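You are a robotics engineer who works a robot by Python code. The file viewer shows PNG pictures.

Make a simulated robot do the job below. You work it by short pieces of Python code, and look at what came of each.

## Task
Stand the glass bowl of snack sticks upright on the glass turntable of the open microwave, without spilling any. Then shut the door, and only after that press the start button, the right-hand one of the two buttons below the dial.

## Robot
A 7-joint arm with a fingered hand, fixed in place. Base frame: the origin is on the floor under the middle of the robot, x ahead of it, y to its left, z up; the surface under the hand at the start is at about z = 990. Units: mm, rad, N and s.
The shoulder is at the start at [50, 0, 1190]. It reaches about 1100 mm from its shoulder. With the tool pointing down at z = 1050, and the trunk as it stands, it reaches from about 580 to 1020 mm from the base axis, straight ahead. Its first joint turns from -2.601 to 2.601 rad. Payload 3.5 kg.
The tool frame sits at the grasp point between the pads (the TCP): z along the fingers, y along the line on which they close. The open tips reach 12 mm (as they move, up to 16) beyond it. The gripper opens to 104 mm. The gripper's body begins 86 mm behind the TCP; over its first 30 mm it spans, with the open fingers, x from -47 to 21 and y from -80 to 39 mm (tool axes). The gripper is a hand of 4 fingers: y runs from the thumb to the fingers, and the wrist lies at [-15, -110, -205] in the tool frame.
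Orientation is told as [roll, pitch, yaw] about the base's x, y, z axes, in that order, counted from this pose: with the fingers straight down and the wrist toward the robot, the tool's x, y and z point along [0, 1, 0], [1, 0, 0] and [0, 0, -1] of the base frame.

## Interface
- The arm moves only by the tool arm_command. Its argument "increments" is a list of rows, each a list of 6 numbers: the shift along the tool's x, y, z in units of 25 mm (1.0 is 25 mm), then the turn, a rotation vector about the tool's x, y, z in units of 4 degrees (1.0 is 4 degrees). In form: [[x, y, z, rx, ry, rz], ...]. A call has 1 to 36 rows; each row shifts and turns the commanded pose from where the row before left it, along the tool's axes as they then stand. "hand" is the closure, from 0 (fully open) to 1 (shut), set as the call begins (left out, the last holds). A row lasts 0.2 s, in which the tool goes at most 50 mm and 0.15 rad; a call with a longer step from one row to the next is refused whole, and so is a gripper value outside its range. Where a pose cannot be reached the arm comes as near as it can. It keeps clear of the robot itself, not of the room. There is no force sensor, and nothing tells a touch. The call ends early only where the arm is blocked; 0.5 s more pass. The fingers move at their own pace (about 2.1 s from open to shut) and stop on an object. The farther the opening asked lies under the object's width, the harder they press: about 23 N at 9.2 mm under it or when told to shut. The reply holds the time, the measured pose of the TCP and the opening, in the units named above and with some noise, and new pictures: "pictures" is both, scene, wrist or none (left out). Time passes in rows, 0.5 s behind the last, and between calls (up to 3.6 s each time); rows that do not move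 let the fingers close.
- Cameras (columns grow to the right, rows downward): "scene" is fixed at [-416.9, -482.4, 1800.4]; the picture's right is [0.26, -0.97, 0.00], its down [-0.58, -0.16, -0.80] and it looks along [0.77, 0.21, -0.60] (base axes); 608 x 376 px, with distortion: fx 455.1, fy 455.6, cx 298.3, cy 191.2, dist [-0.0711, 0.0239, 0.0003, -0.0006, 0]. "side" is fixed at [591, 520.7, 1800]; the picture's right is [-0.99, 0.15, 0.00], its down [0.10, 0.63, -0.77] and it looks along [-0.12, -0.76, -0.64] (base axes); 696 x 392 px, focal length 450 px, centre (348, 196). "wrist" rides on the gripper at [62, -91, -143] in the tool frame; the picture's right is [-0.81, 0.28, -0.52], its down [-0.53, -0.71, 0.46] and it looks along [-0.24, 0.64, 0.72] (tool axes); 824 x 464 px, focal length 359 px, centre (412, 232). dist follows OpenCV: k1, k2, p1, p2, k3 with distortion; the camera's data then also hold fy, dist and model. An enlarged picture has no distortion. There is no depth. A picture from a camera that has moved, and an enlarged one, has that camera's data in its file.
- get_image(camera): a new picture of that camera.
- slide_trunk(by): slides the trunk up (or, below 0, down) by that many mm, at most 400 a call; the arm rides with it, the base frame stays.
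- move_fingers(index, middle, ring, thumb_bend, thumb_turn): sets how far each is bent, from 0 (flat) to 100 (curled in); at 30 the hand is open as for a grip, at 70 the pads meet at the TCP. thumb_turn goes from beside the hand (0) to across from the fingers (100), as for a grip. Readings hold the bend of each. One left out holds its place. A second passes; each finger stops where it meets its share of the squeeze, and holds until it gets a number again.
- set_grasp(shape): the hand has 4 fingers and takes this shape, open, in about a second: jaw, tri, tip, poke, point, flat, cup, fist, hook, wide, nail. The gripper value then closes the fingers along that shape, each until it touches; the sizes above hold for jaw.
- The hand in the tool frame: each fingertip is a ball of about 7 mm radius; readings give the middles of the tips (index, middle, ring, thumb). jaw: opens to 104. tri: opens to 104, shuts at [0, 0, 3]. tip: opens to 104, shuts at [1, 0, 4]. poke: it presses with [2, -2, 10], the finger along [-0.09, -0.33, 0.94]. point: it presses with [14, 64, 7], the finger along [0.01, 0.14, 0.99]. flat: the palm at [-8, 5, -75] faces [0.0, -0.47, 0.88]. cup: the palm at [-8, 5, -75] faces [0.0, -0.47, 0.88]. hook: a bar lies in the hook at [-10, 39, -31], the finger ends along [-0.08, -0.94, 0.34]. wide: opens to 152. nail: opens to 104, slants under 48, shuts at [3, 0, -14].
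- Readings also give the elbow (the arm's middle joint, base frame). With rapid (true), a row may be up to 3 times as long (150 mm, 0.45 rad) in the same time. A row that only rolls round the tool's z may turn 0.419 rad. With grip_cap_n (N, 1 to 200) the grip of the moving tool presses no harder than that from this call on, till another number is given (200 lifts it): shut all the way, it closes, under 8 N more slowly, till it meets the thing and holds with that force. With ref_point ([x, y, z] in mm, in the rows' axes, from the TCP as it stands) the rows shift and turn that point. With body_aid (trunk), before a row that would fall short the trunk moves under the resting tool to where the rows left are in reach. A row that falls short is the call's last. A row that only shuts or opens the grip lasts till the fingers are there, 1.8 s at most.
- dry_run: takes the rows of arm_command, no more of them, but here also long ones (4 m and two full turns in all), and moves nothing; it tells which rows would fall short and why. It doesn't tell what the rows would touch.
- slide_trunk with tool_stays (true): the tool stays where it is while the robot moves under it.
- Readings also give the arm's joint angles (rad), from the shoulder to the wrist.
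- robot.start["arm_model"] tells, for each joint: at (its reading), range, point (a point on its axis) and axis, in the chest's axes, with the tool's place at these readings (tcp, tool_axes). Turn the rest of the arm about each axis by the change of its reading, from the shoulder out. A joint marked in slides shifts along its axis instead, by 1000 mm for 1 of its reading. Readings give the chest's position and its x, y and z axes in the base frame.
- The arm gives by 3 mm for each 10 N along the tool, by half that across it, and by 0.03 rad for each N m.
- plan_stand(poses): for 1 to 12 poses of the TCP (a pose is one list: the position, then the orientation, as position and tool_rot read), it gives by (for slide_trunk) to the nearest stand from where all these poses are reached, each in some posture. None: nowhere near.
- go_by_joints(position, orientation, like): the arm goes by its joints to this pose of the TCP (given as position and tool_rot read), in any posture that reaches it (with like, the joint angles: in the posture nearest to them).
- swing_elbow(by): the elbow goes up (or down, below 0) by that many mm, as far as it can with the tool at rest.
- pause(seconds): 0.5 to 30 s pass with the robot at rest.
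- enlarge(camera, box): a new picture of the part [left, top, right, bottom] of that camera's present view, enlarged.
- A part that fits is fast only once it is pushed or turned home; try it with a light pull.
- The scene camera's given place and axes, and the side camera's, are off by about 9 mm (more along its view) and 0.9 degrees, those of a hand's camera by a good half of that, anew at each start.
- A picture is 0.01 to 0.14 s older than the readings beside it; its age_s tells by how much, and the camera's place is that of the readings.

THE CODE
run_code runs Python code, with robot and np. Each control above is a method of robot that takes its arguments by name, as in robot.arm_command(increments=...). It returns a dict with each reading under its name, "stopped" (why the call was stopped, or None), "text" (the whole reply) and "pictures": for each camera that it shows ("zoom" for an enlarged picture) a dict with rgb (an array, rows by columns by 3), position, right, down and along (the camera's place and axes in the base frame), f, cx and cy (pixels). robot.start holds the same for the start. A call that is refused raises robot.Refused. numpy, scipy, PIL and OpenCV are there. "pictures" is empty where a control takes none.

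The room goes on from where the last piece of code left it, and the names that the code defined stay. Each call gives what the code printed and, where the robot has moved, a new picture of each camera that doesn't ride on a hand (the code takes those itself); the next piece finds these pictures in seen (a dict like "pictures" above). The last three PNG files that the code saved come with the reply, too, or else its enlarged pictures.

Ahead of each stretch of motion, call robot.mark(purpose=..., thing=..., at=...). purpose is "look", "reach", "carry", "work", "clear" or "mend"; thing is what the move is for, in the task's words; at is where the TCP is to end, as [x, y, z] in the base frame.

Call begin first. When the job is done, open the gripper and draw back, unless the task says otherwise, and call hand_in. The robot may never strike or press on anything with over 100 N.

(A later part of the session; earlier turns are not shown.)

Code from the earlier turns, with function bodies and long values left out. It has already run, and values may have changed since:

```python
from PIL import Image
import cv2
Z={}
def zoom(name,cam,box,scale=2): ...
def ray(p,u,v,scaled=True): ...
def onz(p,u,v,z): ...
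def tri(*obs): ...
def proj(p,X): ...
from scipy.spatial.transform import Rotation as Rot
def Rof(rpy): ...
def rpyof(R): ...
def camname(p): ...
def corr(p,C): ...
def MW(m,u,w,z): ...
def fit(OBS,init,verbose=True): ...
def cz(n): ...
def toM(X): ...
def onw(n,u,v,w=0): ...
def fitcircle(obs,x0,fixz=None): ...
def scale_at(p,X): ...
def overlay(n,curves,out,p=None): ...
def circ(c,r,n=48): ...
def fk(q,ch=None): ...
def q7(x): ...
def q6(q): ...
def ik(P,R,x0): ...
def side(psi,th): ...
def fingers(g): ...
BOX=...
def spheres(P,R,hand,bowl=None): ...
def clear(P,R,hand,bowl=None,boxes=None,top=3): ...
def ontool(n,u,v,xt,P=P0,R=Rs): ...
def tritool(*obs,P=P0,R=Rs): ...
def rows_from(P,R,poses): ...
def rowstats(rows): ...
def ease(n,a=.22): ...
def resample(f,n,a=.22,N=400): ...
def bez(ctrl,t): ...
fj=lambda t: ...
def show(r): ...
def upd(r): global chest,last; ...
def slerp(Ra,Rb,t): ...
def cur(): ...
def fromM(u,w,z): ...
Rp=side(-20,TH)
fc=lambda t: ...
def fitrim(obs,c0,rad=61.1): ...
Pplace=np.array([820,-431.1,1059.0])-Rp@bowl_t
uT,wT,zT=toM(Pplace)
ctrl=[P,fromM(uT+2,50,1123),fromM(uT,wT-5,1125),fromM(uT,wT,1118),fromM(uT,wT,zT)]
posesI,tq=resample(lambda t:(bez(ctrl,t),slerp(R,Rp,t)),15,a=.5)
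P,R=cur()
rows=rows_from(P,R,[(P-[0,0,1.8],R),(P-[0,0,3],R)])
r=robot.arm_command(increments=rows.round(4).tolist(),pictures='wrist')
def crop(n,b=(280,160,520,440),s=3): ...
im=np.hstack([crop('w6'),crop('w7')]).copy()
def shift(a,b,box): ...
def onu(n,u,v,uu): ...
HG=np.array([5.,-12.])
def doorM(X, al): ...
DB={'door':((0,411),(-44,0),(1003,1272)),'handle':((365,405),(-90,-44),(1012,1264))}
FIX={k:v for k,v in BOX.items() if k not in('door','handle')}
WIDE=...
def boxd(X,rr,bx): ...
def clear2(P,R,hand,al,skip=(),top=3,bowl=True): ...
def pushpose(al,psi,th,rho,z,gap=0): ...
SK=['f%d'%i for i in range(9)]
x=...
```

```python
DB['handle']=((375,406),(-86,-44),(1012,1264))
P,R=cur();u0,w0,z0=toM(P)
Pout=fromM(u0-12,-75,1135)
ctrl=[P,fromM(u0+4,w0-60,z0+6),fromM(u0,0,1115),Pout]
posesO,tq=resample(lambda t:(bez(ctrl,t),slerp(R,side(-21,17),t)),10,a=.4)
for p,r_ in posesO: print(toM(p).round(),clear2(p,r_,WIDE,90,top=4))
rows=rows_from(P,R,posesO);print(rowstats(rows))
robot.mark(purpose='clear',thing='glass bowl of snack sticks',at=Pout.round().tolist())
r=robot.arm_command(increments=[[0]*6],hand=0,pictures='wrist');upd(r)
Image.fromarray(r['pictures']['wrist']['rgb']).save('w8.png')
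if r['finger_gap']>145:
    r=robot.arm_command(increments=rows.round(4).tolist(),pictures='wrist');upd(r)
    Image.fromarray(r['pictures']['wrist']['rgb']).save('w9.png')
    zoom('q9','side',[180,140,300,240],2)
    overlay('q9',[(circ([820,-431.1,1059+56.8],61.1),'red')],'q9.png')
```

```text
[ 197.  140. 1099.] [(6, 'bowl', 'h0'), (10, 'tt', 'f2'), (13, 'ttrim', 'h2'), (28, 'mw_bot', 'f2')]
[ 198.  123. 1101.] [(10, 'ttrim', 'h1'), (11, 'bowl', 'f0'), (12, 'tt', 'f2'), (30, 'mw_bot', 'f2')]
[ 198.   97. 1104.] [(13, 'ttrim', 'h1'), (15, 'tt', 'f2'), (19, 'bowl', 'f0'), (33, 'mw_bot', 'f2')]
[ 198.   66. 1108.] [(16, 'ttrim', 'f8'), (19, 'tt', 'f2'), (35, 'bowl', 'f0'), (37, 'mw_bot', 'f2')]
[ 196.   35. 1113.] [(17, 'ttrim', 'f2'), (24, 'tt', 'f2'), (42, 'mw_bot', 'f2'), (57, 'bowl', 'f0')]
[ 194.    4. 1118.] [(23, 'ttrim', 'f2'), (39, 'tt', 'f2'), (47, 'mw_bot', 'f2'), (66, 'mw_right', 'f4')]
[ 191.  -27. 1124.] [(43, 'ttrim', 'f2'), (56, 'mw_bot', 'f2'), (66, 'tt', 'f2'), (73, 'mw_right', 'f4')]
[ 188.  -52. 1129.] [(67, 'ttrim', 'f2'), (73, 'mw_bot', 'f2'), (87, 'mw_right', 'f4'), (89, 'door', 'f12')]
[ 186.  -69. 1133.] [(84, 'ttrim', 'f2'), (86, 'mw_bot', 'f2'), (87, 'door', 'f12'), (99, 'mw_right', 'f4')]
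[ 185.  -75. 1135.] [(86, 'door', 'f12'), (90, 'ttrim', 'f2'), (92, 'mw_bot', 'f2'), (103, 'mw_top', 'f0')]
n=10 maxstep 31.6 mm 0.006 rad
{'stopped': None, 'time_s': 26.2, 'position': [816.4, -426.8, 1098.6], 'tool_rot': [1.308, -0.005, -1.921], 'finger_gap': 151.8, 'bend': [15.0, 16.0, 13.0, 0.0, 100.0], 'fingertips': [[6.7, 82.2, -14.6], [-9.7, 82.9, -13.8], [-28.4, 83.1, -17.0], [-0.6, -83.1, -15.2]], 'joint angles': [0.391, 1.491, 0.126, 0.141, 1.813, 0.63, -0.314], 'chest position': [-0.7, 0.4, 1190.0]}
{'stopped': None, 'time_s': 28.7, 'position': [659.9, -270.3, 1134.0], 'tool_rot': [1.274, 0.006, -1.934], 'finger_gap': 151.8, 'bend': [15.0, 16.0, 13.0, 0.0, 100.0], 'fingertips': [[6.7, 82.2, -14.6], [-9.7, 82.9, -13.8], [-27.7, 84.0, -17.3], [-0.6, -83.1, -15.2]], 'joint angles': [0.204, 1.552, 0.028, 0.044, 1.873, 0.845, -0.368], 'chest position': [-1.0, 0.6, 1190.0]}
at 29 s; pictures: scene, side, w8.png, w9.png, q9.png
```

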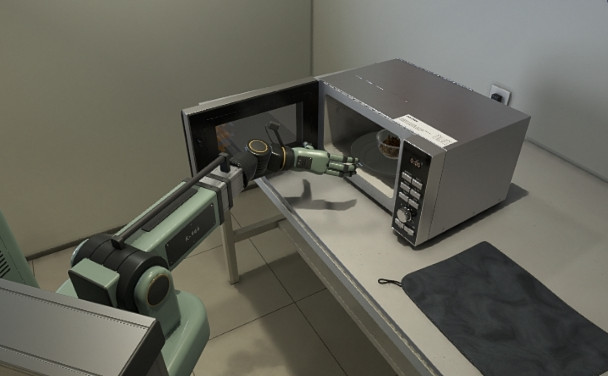

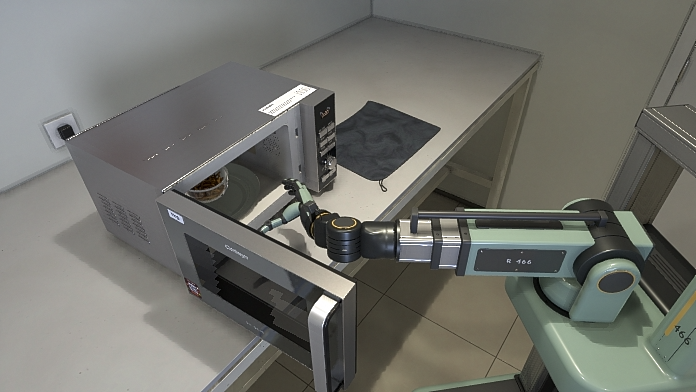

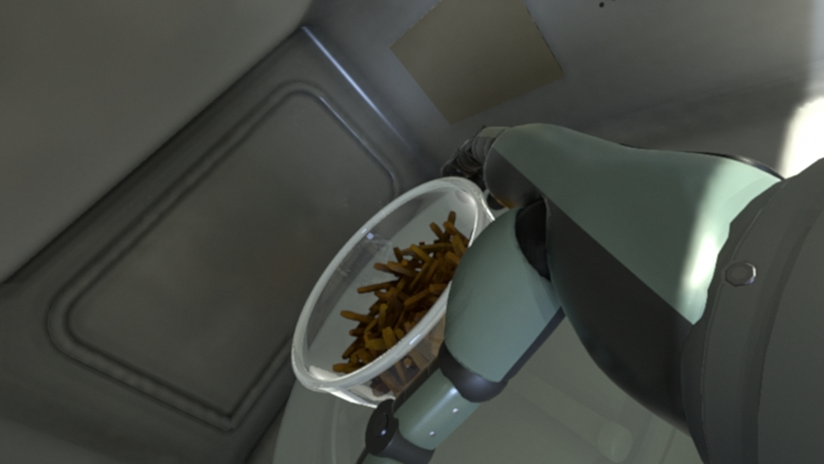

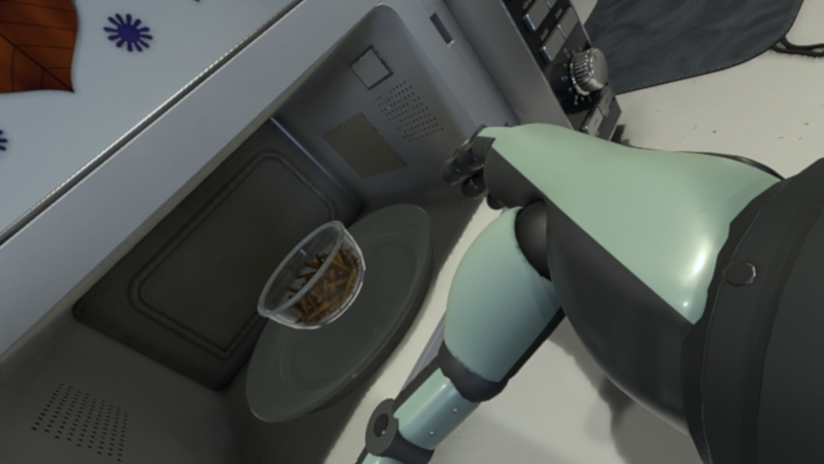

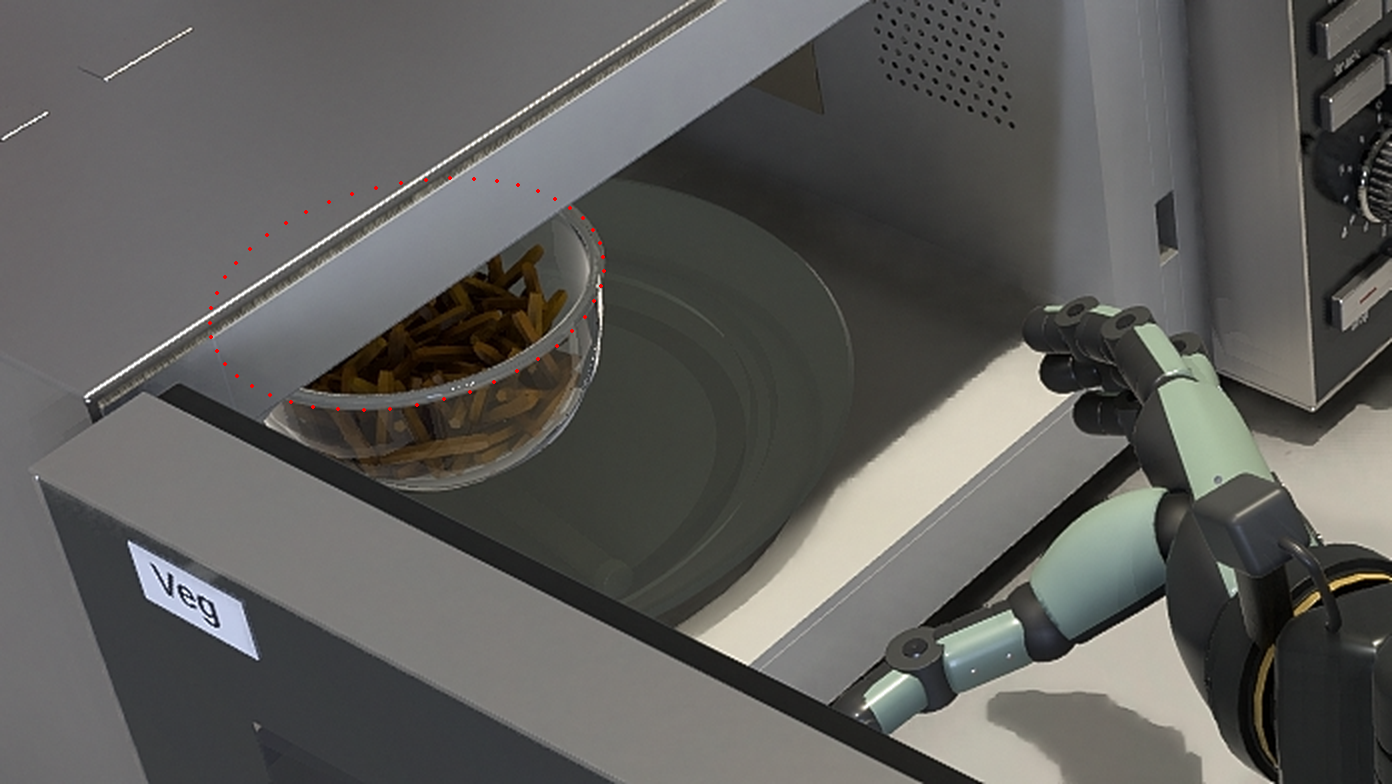

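```python
P,R=cur()
RHO=250;ZP=1234
Pd,Rd=pushpose(90,-24,50,RHO,ZP,gap=14);print(toM(Pd))
ud,wd,zd=toM(Pd)
ctrl=[P,fromM(190,-110,1290),fromM(130,-190,1390),fromM(-70,-245,1400),fromM(ud-45,wd,1345),Pd]
ths=[17,25,40,48,50,50];pss=[-21,-22,-24,-24,-24,-24]
posesT,tq=resample(lambda t:(bez(ctrl,t),side(bez(pss,t),bez(ths,t))),22,a=.3)
x=q6(np.array(last['joint angles']))
for p,r_ in posesT:
    x=ik(p,r_,x);print(toM(p).round(),x.round(2),clear2(p,r_,WIDE,90,top=2))
def sweep(t):
    al=92.5*(1-t)
    return pushpose(al,np.interp(t,[0,.5,1],[-24,-24,-17]),50-28*t**1.5,RHO+25*t,ZP-8*t)
posesS,tqs=resample(sweep,24,a=.3)
for (p,r_),t in list(zip(posesS,tqs))[::3]:
    x=ik(p,r_,x);print(round(92.5*(1-t)),toM(p).round(),x.round(2),clear2(p,r_,WIDE,min(90,92.5*(1-t)),SK,top=2))
rows=rows_from(P,R,posesT);print(rowstats(rows))
print(robot.dry_run(increments=rows_from(P,R,posesT+posesS[::2]).round(4).tolist())['text'])
```

```text
[-142.47122171 -271.16391653 1231.26529483]
[ 185.  -76. 1138.] [ 0.2   1.56  0.07  1.88  0.85 -0.38] [(86, 'door', 'h5'), (93, 'ttrim', 'f2')]
[ 185.  -79. 1150.] [ 0.2   1.59  0.07  1.91  0.87 -0.43] [(85, 'door', 'h5'), (92, 'mw_top', 'f0')]
[ 185.  -84. 1169.] [ 0.19  1.64  0.07  1.96  0.91 -0.51] [(82, 'mw_top', 'f0'), (84, 'door', 'h5')]
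[ 182.  -92. 1193.] [ 0.18  1.7   0.07  2.03  0.96 -0.6 ] [(74, 'mw_top', 'f0'), (80, 'door', 'h5')]
[ 177. -102. 1221.] [ 0.16  1.78  0.07  2.08  1.04 -0.71] [(74, 'door', 'h5'), (77, 'mw_top', 'f0')]
[ 168. -115. 1250.] [ 0.12  1.85  0.08  2.13  1.13 -0.8 ] [(68, 'door', 'f12'), (89, 'mw_top', 'f0')]
[ 154. -129. 1277.] [ 0.08  1.92  0.09  2.15  1.23 -0.87] [(54, 'door', 'f12'), (104, 'mw_top', 'f0')]
[ 135. -144. 1300.] [ 0.03  1.98  0.11  2.16  1.34 -0.93] [(47, 'door', 'f12'), (124, 'mw_top', 'f0')]
[ 113. -159. 1320.] [-0.02  2.02  0.13  2.16  1.44 -0.97] [(51, 'door', 'f12'), (133, 'handle', 'h5')]
[  88. -174. 1336.] [-0.08  2.05  0.15  2.16  1.53 -0.99] [(64, 'door', 'f12'), (132, 'handle', 'arm110')]
[  59. -189. 1348.] [-0.14  2.07  0.17  2.15  1.61 -1.  ] [(76, 'door', 'f12'), (128, 'handle', 'arm110')]
[  29. -203. 1356.] [-0.19  2.08  0.2   2.14  1.68 -1.  ] [(87, 'door', 'f12'), (126, 'handle', 'arm110')]
[  -4. -216. 1360.] [-0.24  2.07  0.22  2.13  1.75 -0.99] [(98, 'door', 'f2'), (124, 'handle', 'arm150')]
[ -37. -229. 1359.] [-0.29  2.06  0.24  2.13  1.8  -0.98] [(80, 'door', 'f2'), (120, 'handle', 'arm150')]
[ -70. -240. 1353.] [-0.33  2.04  0.27  2.13  1.84 -0.95] [(67, 'door', 'f2'), (116, 'handle', 'arm190')]
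[-102. -251. 1341.] [-0.37  2.01  0.29  2.14  1.87 -0.92] [(56, 'door', 'f2'), (109, 'handle', 'arm190')]
[-129. -260. 1321.] [-0.4   1.98  0.3   2.15  1.88 -0.88] [(39, 'door', 'f2'), (98, 'handle', 'h1')]
[-146. -267. 1295.] [-0.41  1.94  0.3   2.17  1.88 -0.84] [(27, 'door', 'f2'), (77, 'handle', 'f11')]
[-151. -270. 1268.] [-0.42  1.9   0.3   2.18  1.87 -0.81] [(22, 'door', 'f5'), (57, 'handle', 'f11')]
[-148. -271. 1248.] [-0.42  1.87  0.29  2.18  1.86 -0.79] [(19, 'door', 'f5'), (43, 'handle', 'f11')]
[-144. -271. 1235.] [-0.42  1.86  0.28  2.19  1.84 -0.78] [(16, 'door', 'f5'), (37, 'handle', 'f11')]
[-142. -271. 1231.] [-0.42  1.85  0.28  2.19  1.84 -0.77] [(14, 'door', 'f5'), (36, 'handle', 'f11')]
92 [-138. -269. 1231.] [-0.41  1.85  0.27  2.19  1.84 -0.78] [(36, 'handle', 'f11'), (41, 'door', 'f11')]
84 [-101. -277. 1231.] [-0.4   1.87  0.24  2.18  1.83 -0.79] [(33, 'handle', 'f11'), (37, 'door', 'f11')]
70 [ -33. -277. 1230.] [-0.35  1.89  0.17  2.16  1.78 -0.81] [(41, 'handle', 'f11'), (46, 'door', 'f10')]
55 [  36. -258. 1230.] [-0.27  1.9   0.12  2.14  1.68 -0.83] [(54, 'door', 'f10'), (55, 'handle', 'f11')]
40 [  96. -226. 1230.] [-0.14  1.9   0.07  2.14  1.52 -0.86] [(62, 'handle', 'f8'), (65, 'door', 'f9')]
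25 [ 146. -181. 1231.] [ 0.01  1.88  0.05  2.16  1.3  -0.88] [(67, 'handle', 'f8'), (68, 'door', 'f9')]
11 [ 181. -127. 1231.] [ 0.16  1.84  0.05  2.19  1.07 -0.87] [(70, 'door', 'f9'), (70, 'handle', 'f7')]
2 [ 196.  -85. 1231.] [ 0.24  1.8   0.07  2.19  0.92 -0.83] [(53, 'mw_top', 'f0'), (70, 'door', 'f9')]
n=22 maxstep 36.0 mm 0.048 rad
every row is in reach
fingertips at the last pose, as now bent (base frame): [[613.0, -353.0, 1243.0], [609.0, -353.0, 1228.0], [598.0, -351.0, 1213.0], [660.0, -195.0, 1237.0]]
at 29 s; pictures: scene, side
```

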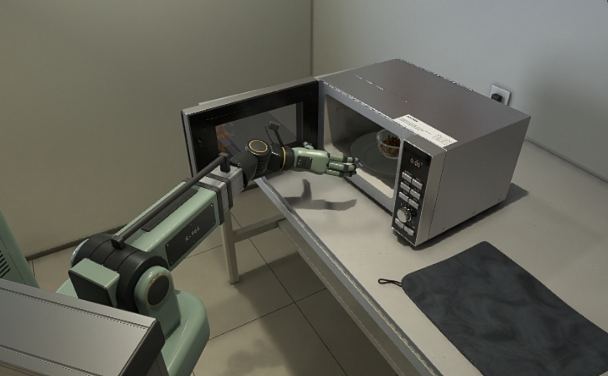

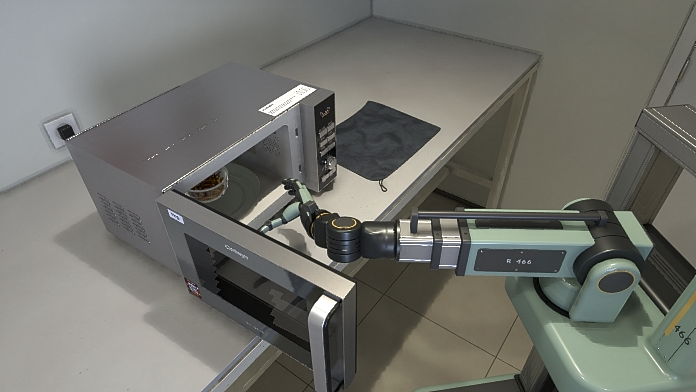

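```python
robot.mark(purpose='reach',thing='microwave door',at=Pd.round().tolist())
r=robot.arm_command(increments=rows.round(4).tolist());upd(r);print('err',np.array(r['position'])-Pd)
zoom('s1','side',[130,130,400,392],2)
```

```text
{'stopped': None, 'time_s': 34.6, 'position': [732.9, 103.0, 1229.6], 'tool_rot': [0.702, -0.001, -1.994], 'finger_gap': 151.8, 'bend': [15.0, 16.0, 13.0, 0.0, 100.0], 'fingertips': [[6.7, 82.2, -14.6], [-9.7, 82.9, -13.8], [-27.7, 84.0, -17.3], [-0.6, -83.1, -15.2]], 'joint angles': [-0.415, 1.852, 0.133, 0.147, 2.189, 1.841, -0.771], 'chest position': [-0.5, 1.9, 1189.1]}
err [ 1.52012381 -1.39684081 -1.66529483]
at 35 s; pictures: scene, side, s1.png
```

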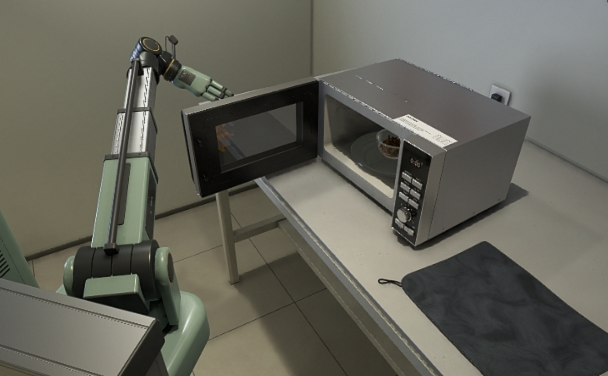

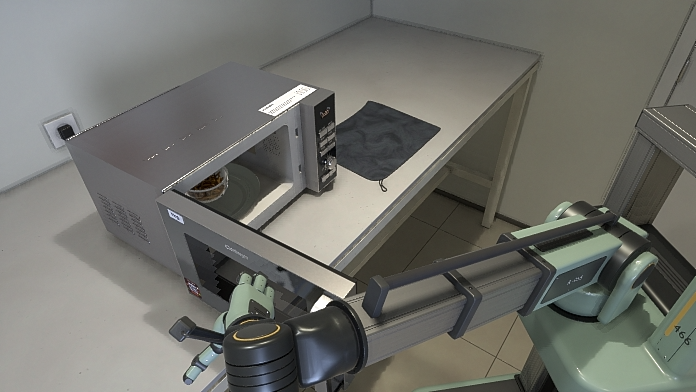

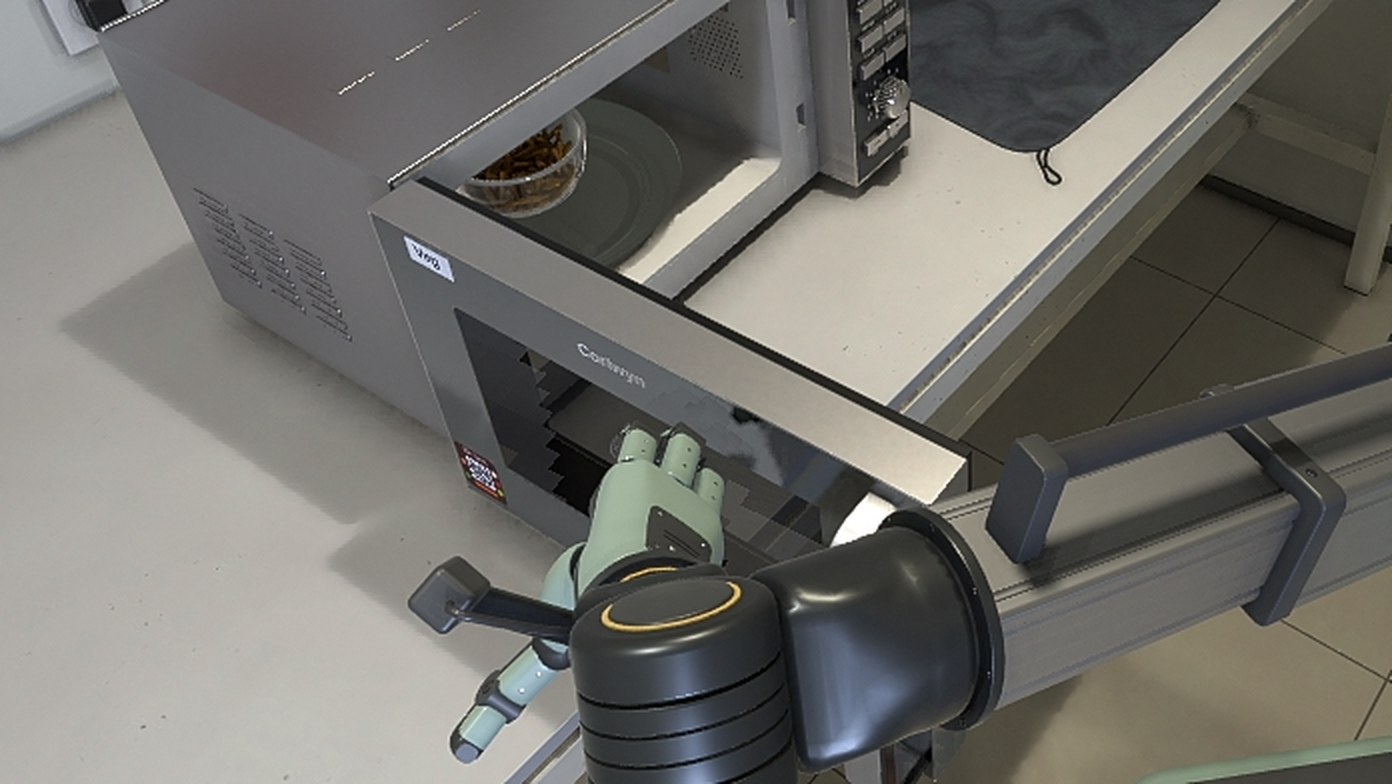

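```python
P,R=cur()
posesS,tqs=resample(sweep,28,a=.35)
rows=rows_from(P,R,posesS);print(rowstats(rows),np.round(np.linalg.norm(rows[:,:3],axis=1)*25))
robot.mark(purpose='work',thing='microwave door',at=posesS[-1][0].round().tolist())
r=robot.arm_command(increments=rows.round(4).tolist(),grip_cap_n=200,pictures='wrist');upd(r);print('err',toM(np.array(r['position']))-toM(posesS[-1][0]))
Image.fromarray(r['pictures']['wrist']['rgb']).save('w10.png')
zoom('s2','side',[150,70,360,230],2)
zoom('s3','scene',[290,60,490,260],2)
P,R=cur();print(toM(np.array([P+R@np.array(t) for t in last['fingertips']])).round(1))
```

```text
n=28 maxstep 21.6 mm 0.031 rad [ 4.  5.  9. 12. 15. 17. 19. 20. 21. 22. 21. 21. 21. 21. 20. 20. 20. 20. 20. 19. 18. 17. 15. 13. 10.  8.  5.  2.]
{'stopped': None, 'time_s': 40.5, 'position': [648.8, -278.3, 1233.0], 'tool_rot': [1.184, 0.002, -1.863], 'finger_gap': 151.7, 'bend': [14.0, 16.0, 13.0, 0.0, 100.0], 'fingertips': [[6.0, 83.0, -14.3], [-11.2, 83.3, -12.7], [-27.7, 84.0, -17.3], [-0.6, -83.1, -15.2]], 'joint angles': [0.258, 1.801, 0.03, 0.042, 2.203, 0.888, -0.841], 'chest position': [-0.4, 0.0, 1189.2]}
err [-0.36900593 -1.97419965  1.595942  ]
[[ 278.1  -53.1 1243.8]
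 [ 280.4  -57.6 1227.3]
 [ 285.5  -66.8 1213.7]
 [ 128.9 -126.2 1238.3]]
at 41 s; pictures: scene, side, w10.png, s2.png, s3.png
```

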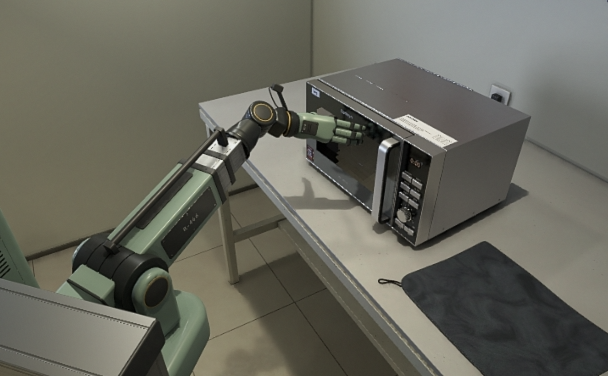

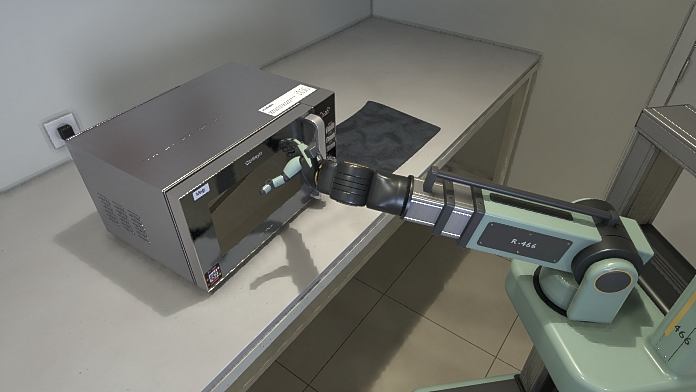

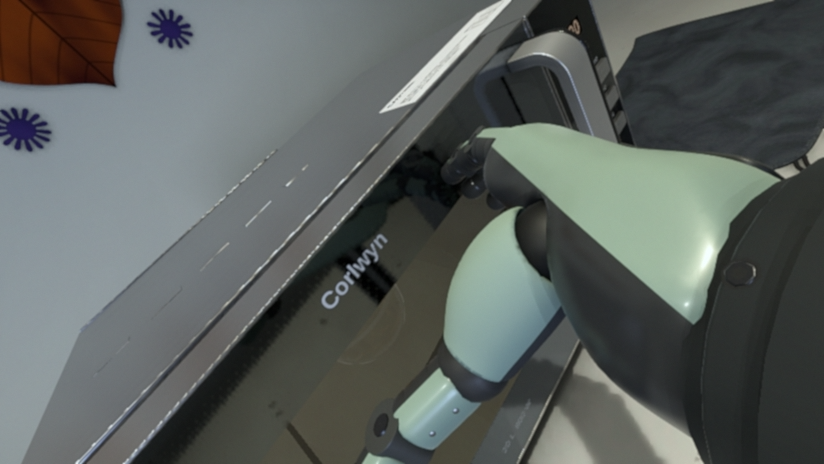

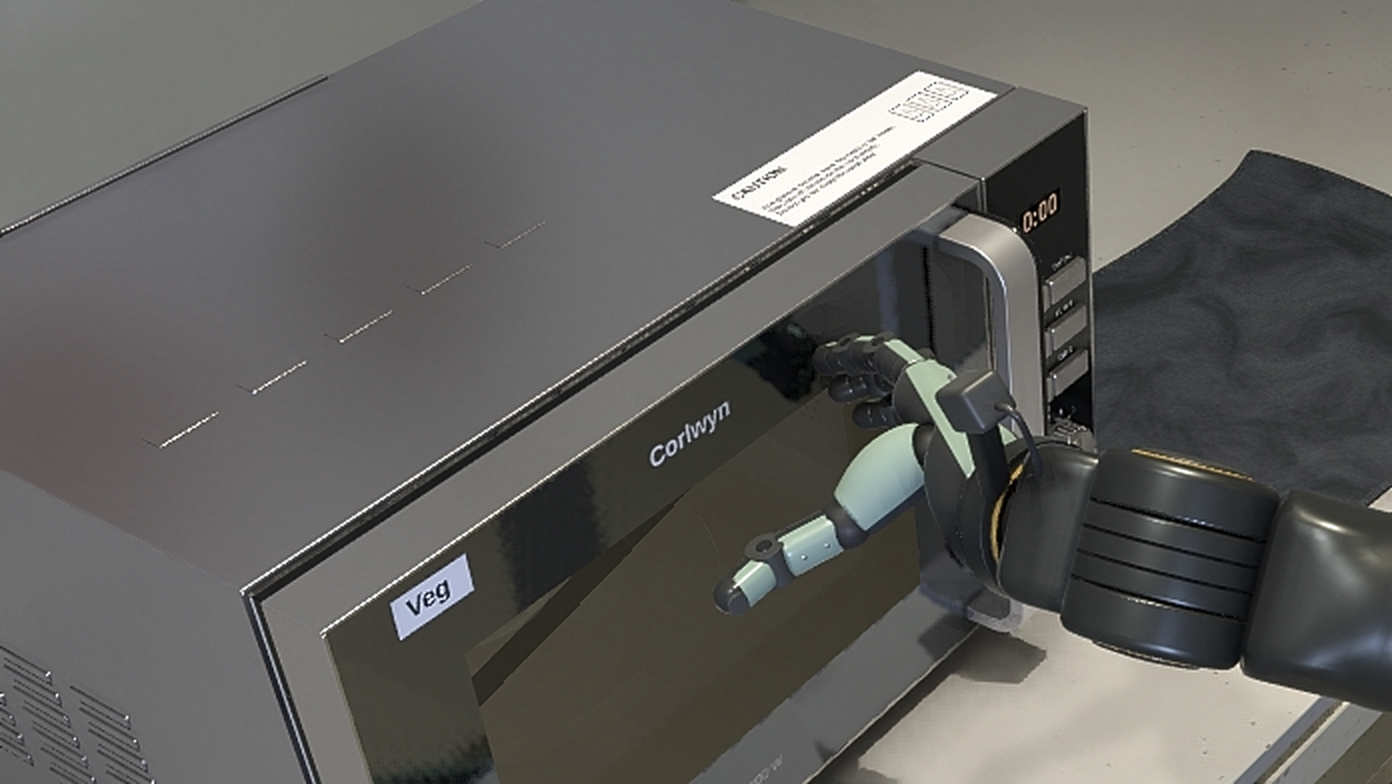

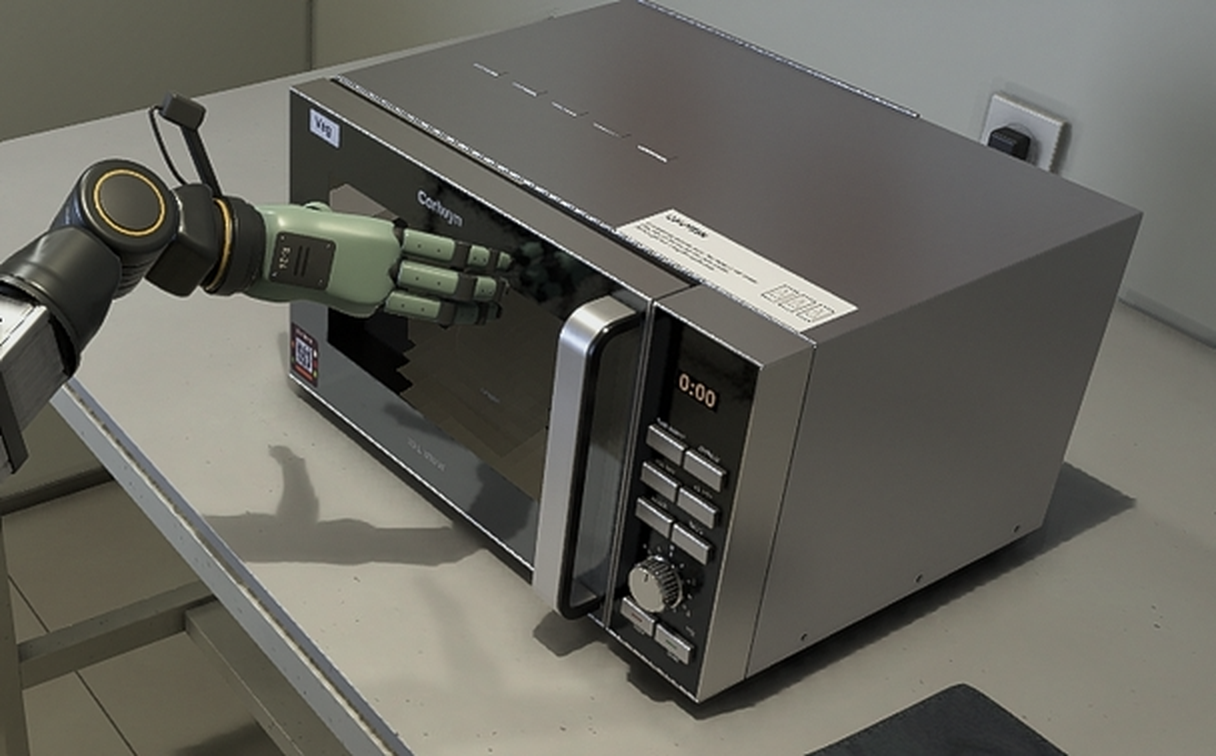

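```python
zoom('t1','side',[285,85,345,130],2)
zoom('t2','scene',[385,125,435,160],2)
zoom('t3','scene',[375,195,435,250],2)
```

```text
at 41 s; pictures: t1.png, t2.png, t3.png
```

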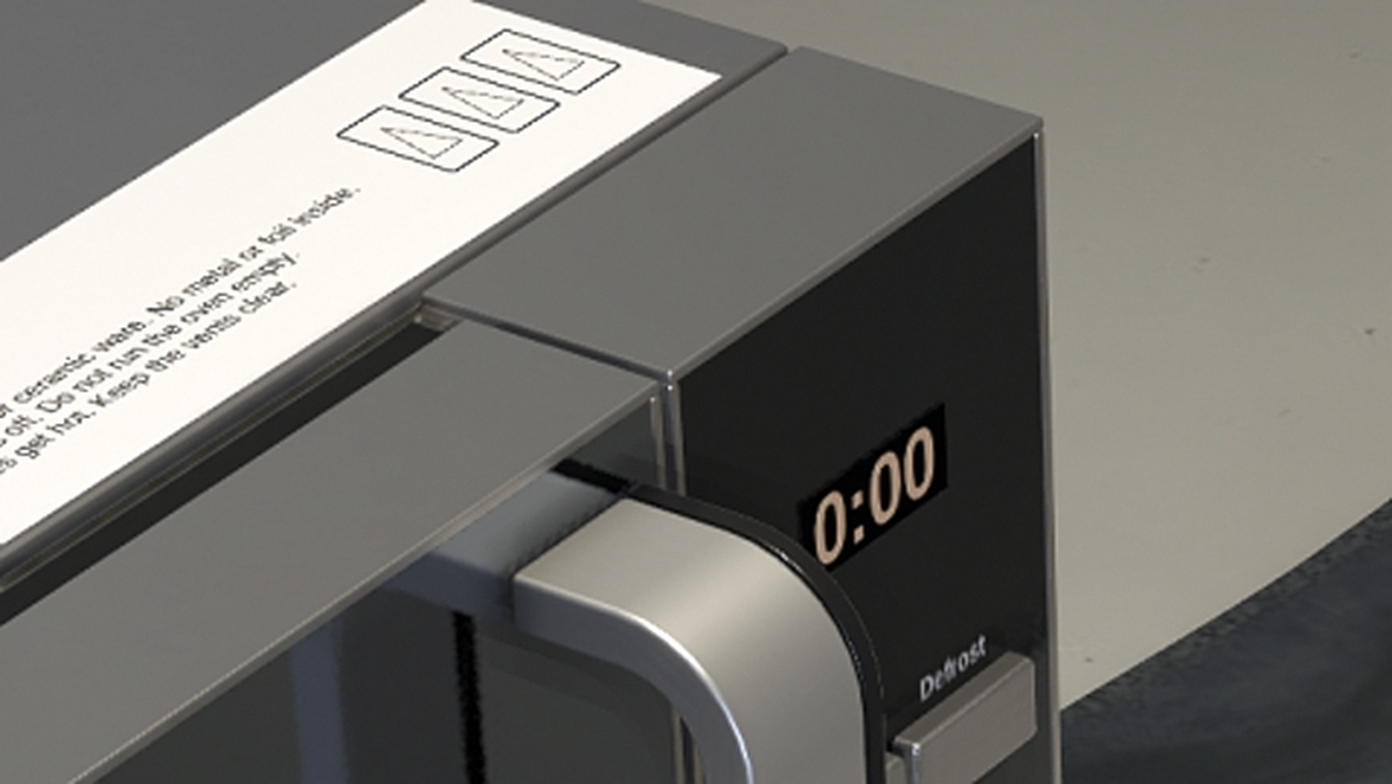

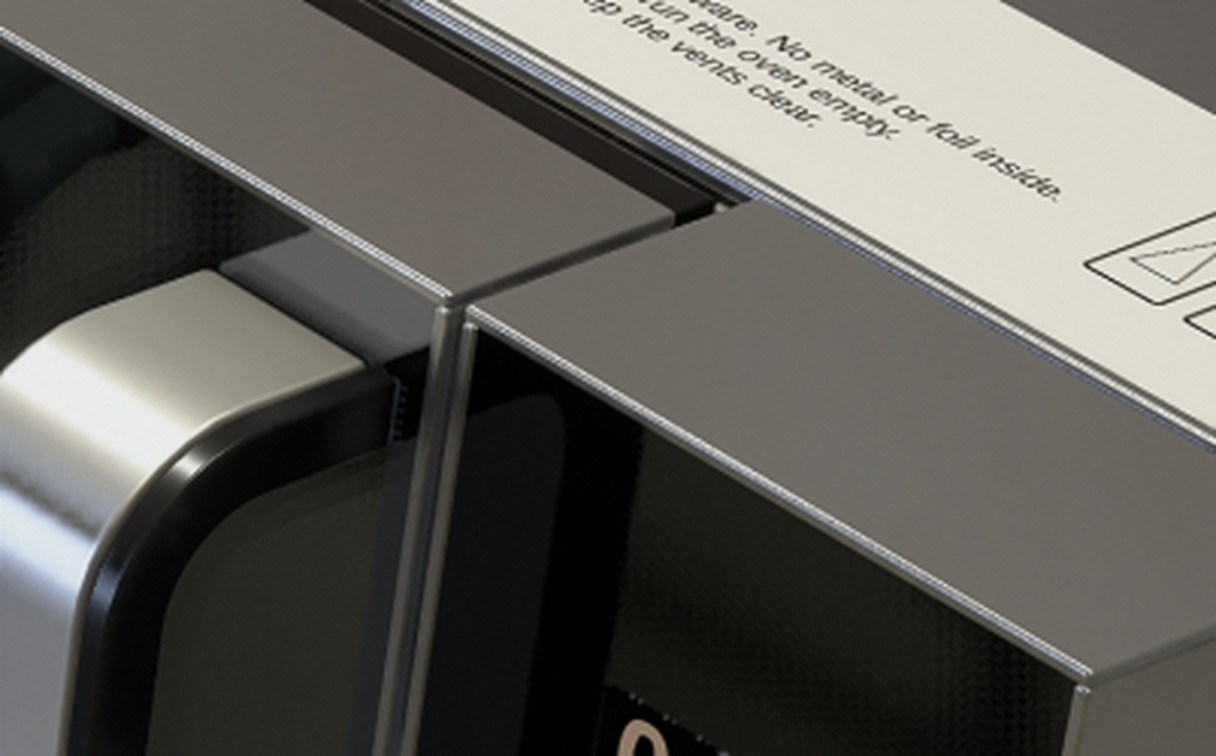

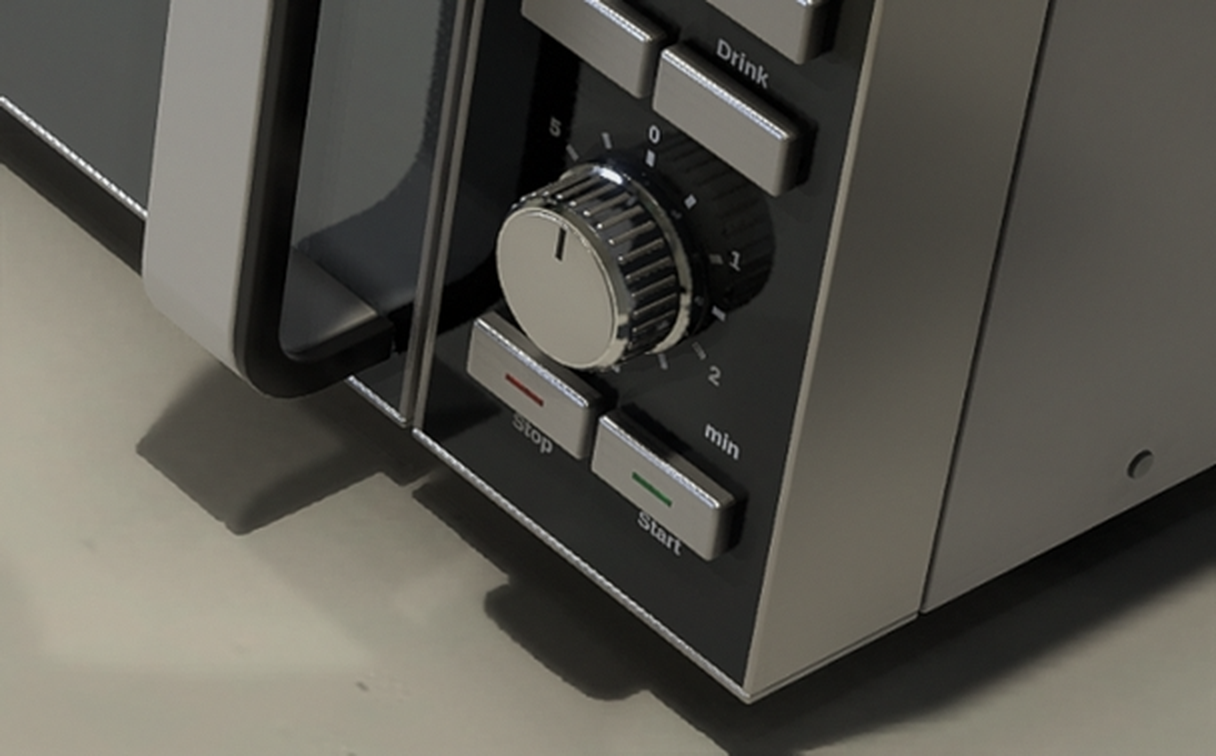

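```python
def onw2(n,u,v,w): return onw(n,u,v,w)
print('start face corners',[onw('t3',u,v,-49) for u,v in [(601,417),(725,512),(713,558),(592,466),(651,488)]])
print('dial face',[onw('t3',u,v,-65) for u,v in [(497,255),(620,320),(540,207),(585,369)]])
POINT=[((14,63,0),7.5),((14,60,-15),9),((14,53,-38),10.5),((14,32,-80),12),((-11,30,-80),12),((-35,30,-85),12),
((-11,20,-24),12),((-34,18,-28),12),((-11,-8,-28),11),((-32,-8,-32),11),((8,-10,-22),10),((8,-30,-28),11),((6,-40,-55),13)]
TIP=np.array([14,63,0.])
def ori(psi,th,ro): return side(psi,th)@Rot.from_rotvec([0,0,np.radians(ro)]).as_matrix()
btn=np.array([475.7,-49,1040.])
x=np.array([.7,1.55,.03,2.3,.6,-.5])
for psi,th,ro in [(-27,30,0),(-27,30,15),(-22,30,15),(-32,30,15),(-27,25,20),(-27,35,10)]:
    Rb=ori(psi,th,ro)
    for back,hand in [(0,POINT),(45,WIDE)]:
        tip=fromM(btn[0],btn[1]-7+3,btn[2])-back*Rb[:,2];p=tip-Rb@TIP;x=ik(p,Rb,x)
        L=hand[1:] if back==0 else hand
        print((psi,th,ro),back,x.round(3),clear2(p,Rb,L,0,top=4,bowl=False))
```

```text
start face corners [array([ 460.8,  -49. , 1047.1]), array([ 493. ,  -49. , 1047.4]), array([ 492.2,  -49. , 1035.6]), array([ 460.6,  -49. , 1035. ]), array([ 475.3,  -49. , 1040.2])]
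dial face [array([ 444.4,  -65. , 1081.7]), array([ 475.3,  -65. , 1087.7]), array([ 452.8,  -65. , 1098.5]), array([ 469.2,  -65. , 1071.9])]
(-27, 30, 0) 0 [ 0.652  1.404  0.035  2.082  0.566 -0.688] [(-2, 'handle', 'f9'), (7, 'panel', 'f0'), (8, 'table', 'f6'), (15, 'dial', 'f1')]
(-27, 30, 0) 45 [ 0.67   1.444 -0.006  2.148  0.571 -0.769] [(36, 'table', 'f2'), (40, 'dial', 'f0'), (44, 'panel', 'f0'), (58, 'handle', 'f13')]
(-27, 30, 15) 0 [ 0.64   1.499  0.052  2.368  0.739 -0.747] [(-7, 'handle', 'f9'), (7, 'panel', 'f0'), (13, 'dial', 'f1'), (20, 'table', 'f6')]
(-27, 30, 15) 45 [ 0.655  1.546  0.013  2.415  0.763 -0.812] [(32, 'table', 'f2'), (42, 'dial', 'f0'), (42, 'handle', 'f13'), (47, 'panel', 'f0')]
(-22, 30, 15) 0 [ 0.68   1.497  0.041  2.472  0.653 -0.894] [(-3, 'handle', 'f9'), (7, 'panel', 'f0'), (13, 'dial', 'f1'), (20, 'table', 'f6')]
(-22, 30, 15) 45 [ 0.708  1.546  0.003  2.537  0.676 -0.978] [(32, 'table', 'f2'), (42, 'dial', 'f0'), (44, 'panel', 'f0'), (50, 'handle', 'f13')]
(-32, 30, 15) 0 [ 0.604  1.501  0.066  2.294  0.829 -0.63 ] [(-14, 'handle', 'f10'), (7, 'panel', 'f0'), (13, 'dial', 'f1'), (20, 'table', 'f6')]
(-32, 30, 15) 45 [ 0.608  1.547  0.026  2.327  0.857 -0.679] [(32, 'table', 'f2'), (34, 'handle', 'f13'), (41, 'dial', 'f0'), (49, 'panel', 'f0')]
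(-27, 25, 20) 0 [ 0.645  1.495  0.05   2.379  0.703 -0.637] [(-7, 'handle', 'f10'), (7, 'panel', 'f0'), (15, 'dial', 'f1'), (21, 'table', 'f6')]
(-27, 25, 20) 45 [ 0.663  1.534  0.008  2.423  0.72  -0.697] [(25, 'table', 'f2'), (41, 'handle', 'f13'), (45, 'dial', 'f0'), (49, 'panel', 'f0')]
(-27, 35, 10) 0 [ 0.637  1.503  0.054  2.366  0.768 -0.867] [(-7, 'handle', 'f9'), (6, 'panel', 'f0'), (11, 'dial', 'f1'), (20, 'table', 'f6')]
(-27, 35, 10) 45 [ 0.652  1.559  0.017  2.414  0.799 -0.936] [(38, 'dial', 'f0'), (40, 'table', 'f2'), (44, 'handle', 'f13'), (44, 'panel', 'f0')]
at 41 s; pictures: none, as the robot has not moved
```

```python
POKE=[((2,-1,3),7.5),((4,6,-11),9),((8,22,-30),10.5),((14,30,-80),12),((-11,30,-80),12),((-35,30,-85),12),
((-11,15,-24),12),((-34,15,-27),12),((-11,-10,-30),11),((-32,-10,-34),11),((8,-15,-25),10),((8,-32,-32),11),((6,-42,-55),13)]
TIP=np.array([2,-1,3.]);btn=np.array([476.5,-49,1040.5])
Rb=ori(-48,20,8)
Ppress=fromM(btn[0],btn[1]-7+4,btn[2])-Rb@TIP
Ppb=fromM(btn[0]-4,btn[1]-7-68,btn[2]+16)-Rb@TIP
x=ik(Ppress,Rb,np.array([.6,1.5,.08,2.2,.9,-.5]));print(x.round(2),clear2(Ppress,Rb,POKE[1:],0,top=4,bowl=False))
P,R=cur()
ctrl=[P,fromM(205,-150,1232),fromM(330,-165,1170),fromM(455,-150,1085),Ppb]
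Rm=ori(-50,26,4)
def fb(t):
    return bez(ctrl,t),ori(bez([-17,-30,-58,-52,-48],t),bez([22,25,26,22,20],t),bez([0,0,4,8,8],t))
posesB,tq=resample(fb,16,a=.35)
x=q6(np.array(last['joint angles']))
for p,r_ in posesB:
    x=ik(p,r_,x);print(toM(p).round(),x.round(3),clear2(p,r_,WIDE,0,top=3,bowl=False))
rows=rows_from(P,R,posesB);print(rowstats(rows))
print(robot.dry_run(increments=rows_from(P,R,posesB+[(Ppress,Rb)]).round(4).tolist())['text'])
```

```text
[ 0.64  1.41  0.08  1.9   0.88 -0.19] [(5, 'dial', 'f10'), (7, 'panel', 'f0'), (11, 'table', 'f6'), (15, 'handle', 'f11')]
[ 199.  -82. 1233.] [ 0.246  1.8    0.069  2.181  0.909 -0.819] [(6, 'door', 'f0'), (50, 'mw_top', 'f0'), (74, 'handle', 'f5')]
[ 201.  -91. 1232.] [ 0.227  1.803  0.065  2.154  0.959 -0.793] [(18, 'door', 'f0'), (62, 'mw_top', 'f0'), (72, 'handle', 'f4')]
[ 207. -104. 1229.] [ 0.204  1.804  0.06   2.117  1.031 -0.752] [(35, 'door', 'f0'), (68, 'handle', 'f4'), (79, 'mw_top', 'f0')]
[ 219. -116. 1223.] [ 0.186  1.8    0.054  2.079  1.112 -0.702] [(54, 'door', 'f0'), (66, 'handle', 'f4'), (98, 'mw_top', 'f0')]
[ 236. -128. 1215.] [ 0.18   1.788  0.048  2.047  1.188 -0.648] [(60, 'handle', 'f0'), (72, 'door', 'f0'), (111, 'panel', 'f0')]
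[ 257. -137. 1203.] [ 0.187  1.769  0.043  2.024  1.247 -0.594] [(56, 'handle', 'f0'), (88, 'door', 'f0'), (107, 'panel', 'f0')]
[ 281. -143. 1190.] [ 0.208  1.745  0.037  2.01   1.286 -0.542] [(60, 'handle', 'f0'), (101, 'door', 'f0'), (106, 'panel', 'f0')]
[ 307. -147. 1175.] [ 0.239  1.716  0.031  2.     1.305 -0.492] [(68, 'handle', 'f0'), (105, 'door', 'f12'), (107, 'panel', 'f0')]
[ 334. -150. 1159.] [ 0.281  1.681  0.025  1.995  1.301 -0.442] [(76, 'handle', 'f0'), (102, 'door', 'f12'), (110, 'dial', 'f1')]
[ 363. -151. 1141.] [ 0.333  1.64   0.018  1.99   1.274 -0.393] [(87, 'handle', 'f0'), (99, 'door', 'f12'), (105, 'dial', 'f0')]
[ 392. -149. 1121.] [ 0.394  1.593  0.013  1.984  1.222 -0.344] [(82, 'handle', 'f13'), (95, 'door', 'f12'), (96, 'table', 'f2')]
[ 421. -146. 1102.] [ 0.459  1.542  0.009  1.973  1.148 -0.298] [(60, 'handle', 'f12'), (74, 'table', 'f2'), (91, 'door', 'f12')]
[ 445. -141. 1083.] [ 0.521  1.492  0.007  1.956  1.062 -0.257] [(46, 'handle', 'f12'), (54, 'table', 'f2'), (86, 'door', 'f12')]
[ 462. -135. 1068.] [ 0.571  1.452  0.008  1.934  0.982 -0.224] [(39, 'table', 'f2'), (40, 'handle', 'f12'), (82, 'door', 'f12')]
[ 471. -130. 1059.] [ 0.6    1.425  0.01   1.915  0.927 -0.201] [(29, 'table', 'f2'), (36, 'handle', 'f12'), (74, 'dial', 'f12')]
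[ 473. -128. 1056.] [ 0.609  1.416  0.011  1.906  0.908 -0.192] [(25, 'table', 'f2'), (35, 'handle', 'f12'), (72, 'dial', 'f12')]
n=16 maxstep 35.6 mm 0.084 rad
every row is in reach
fingertips at the last pose, as now bent (base frame): [[408.0, -546.0, 1040.0], [407.0, -541.0, 1024.0], [401.0, -533.0, 1009.0], [535.0, -440.0, 1056.0]]
at 41 s; pictures: scene, side
```

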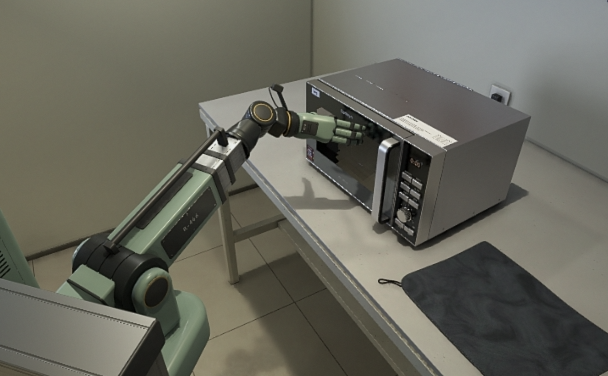

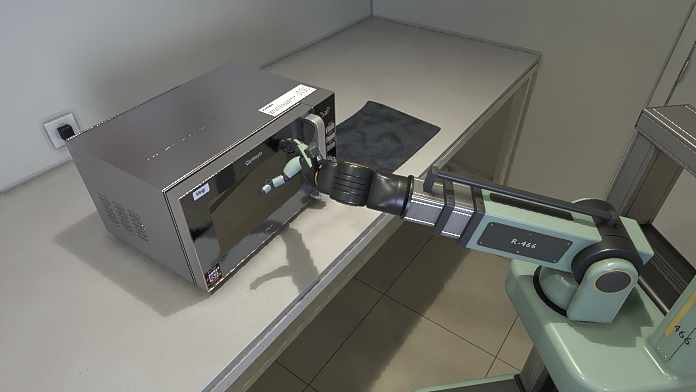

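```python
Rpb=ori(-53,22,8)
Ppb=fromM(btn[0]+2,btn[1]-7-66,btn[2]+18)-Rpb@TIP
ctrl=[P,fromM(205,-145,1232),fromM(330,-155,1170),fromM(460,-142,1088),Ppb]
def fb(t):
    return bez(ctrl,t),ori(bez([-17,-30,-60,-58,-53],t),bez([22,25,26,24,22],t),bez([0,0,4,8,8],t))
posesB,tq=resample(fb,16,a=.35)
x=q6(np.array(last['joint angles']));sl=[];cl=[]
for p,r_ in posesB:
    x=ik(p,r_,x);sl.append(x[2]);cl.append(clear2(p,r_,WIDE,0,top=1,bowl=False)[0][0])
print(np.round(sl,3),cl)
rows=rows_from(P,R,posesB);d=robot.dry_run(increments=rows.round(4).tolist())['text'];print(rowstats(rows),d[:30])
if min(sl)>.015 and min(cl[2:])>22 and d.startswith('every row'):
    robot.mark(purpose='reach',thing='start button',at=Ppb.round().tolist())
    r=robot.arm_command(increments=rows.round(4).tolist());upd(r)
    r=robot.set_grasp(shape='poke');upd(r)
    r=robot.get_image(camera='wrist');Image.fromarray(r['pictures']['wrist']['rgb']).save('w11.png')
    zoom('u1','scene',[335,185,445,275],2)
    zoom('u2','side',[295,135,395,215],2)
```

```text
[0.069 0.066 0.061 0.057 0.054 0.05  0.047 0.044 0.04  0.037 0.033 0.031 0.029 0.028 0.028 0.028] [6, 18, 35, 53, 58, 53, 56, 64, 72, 84, 72, 48, 33, 28, 26, 25]
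n=16 maxstep 35.5 mm 0.089 rad every row is in reach
fingerti
{'stopped': None, 'time_s': 44.3, 'position': [425.9, -457.7, 1056.7], 'tool_rot': [1.185, 0.128, -2.549], 'finger_gap': 151.7, 'bend': [14.0, 16.0, 13.0, 0.0, 100.0], 'fingertips': [[6.0, 83.0, -14.3], [-11.2, 83.3, -12.7], [-27.7, 84.0, -17.3], [-0.6, -83.1, -15.2]], 'joint angles': [0.597, 1.44, 0.009, 0.021, 1.943, 1.019, -0.216], 'chest position': [-0.6, -0.3, 1189.2]}
{'stopped': None, 'time_s': 45.9, 'position': [425.8, -457.3, 1058.1], 'tool_rot': [1.184, 0.127, -2.549], 'finger_gap': 0.0, 'bend': [66.0, 90.0, 93.0, 100.0, 96.0], 'fingertips': [[1.9, 7.1, 5.2], [-8.8, -2.7, -42.0], [-25.1, -7.4, -52.4], [9.3, -0.3, -38.4]], 'joint angles': [0.597, 1.442, 0.009, 0.021, 1.944, 1.023, -0.22], 'chest position': [-0.6, -0.3, 1189.2]}
at 46 s; pictures: scene, side, w11.png, u1.png, u2.png
```

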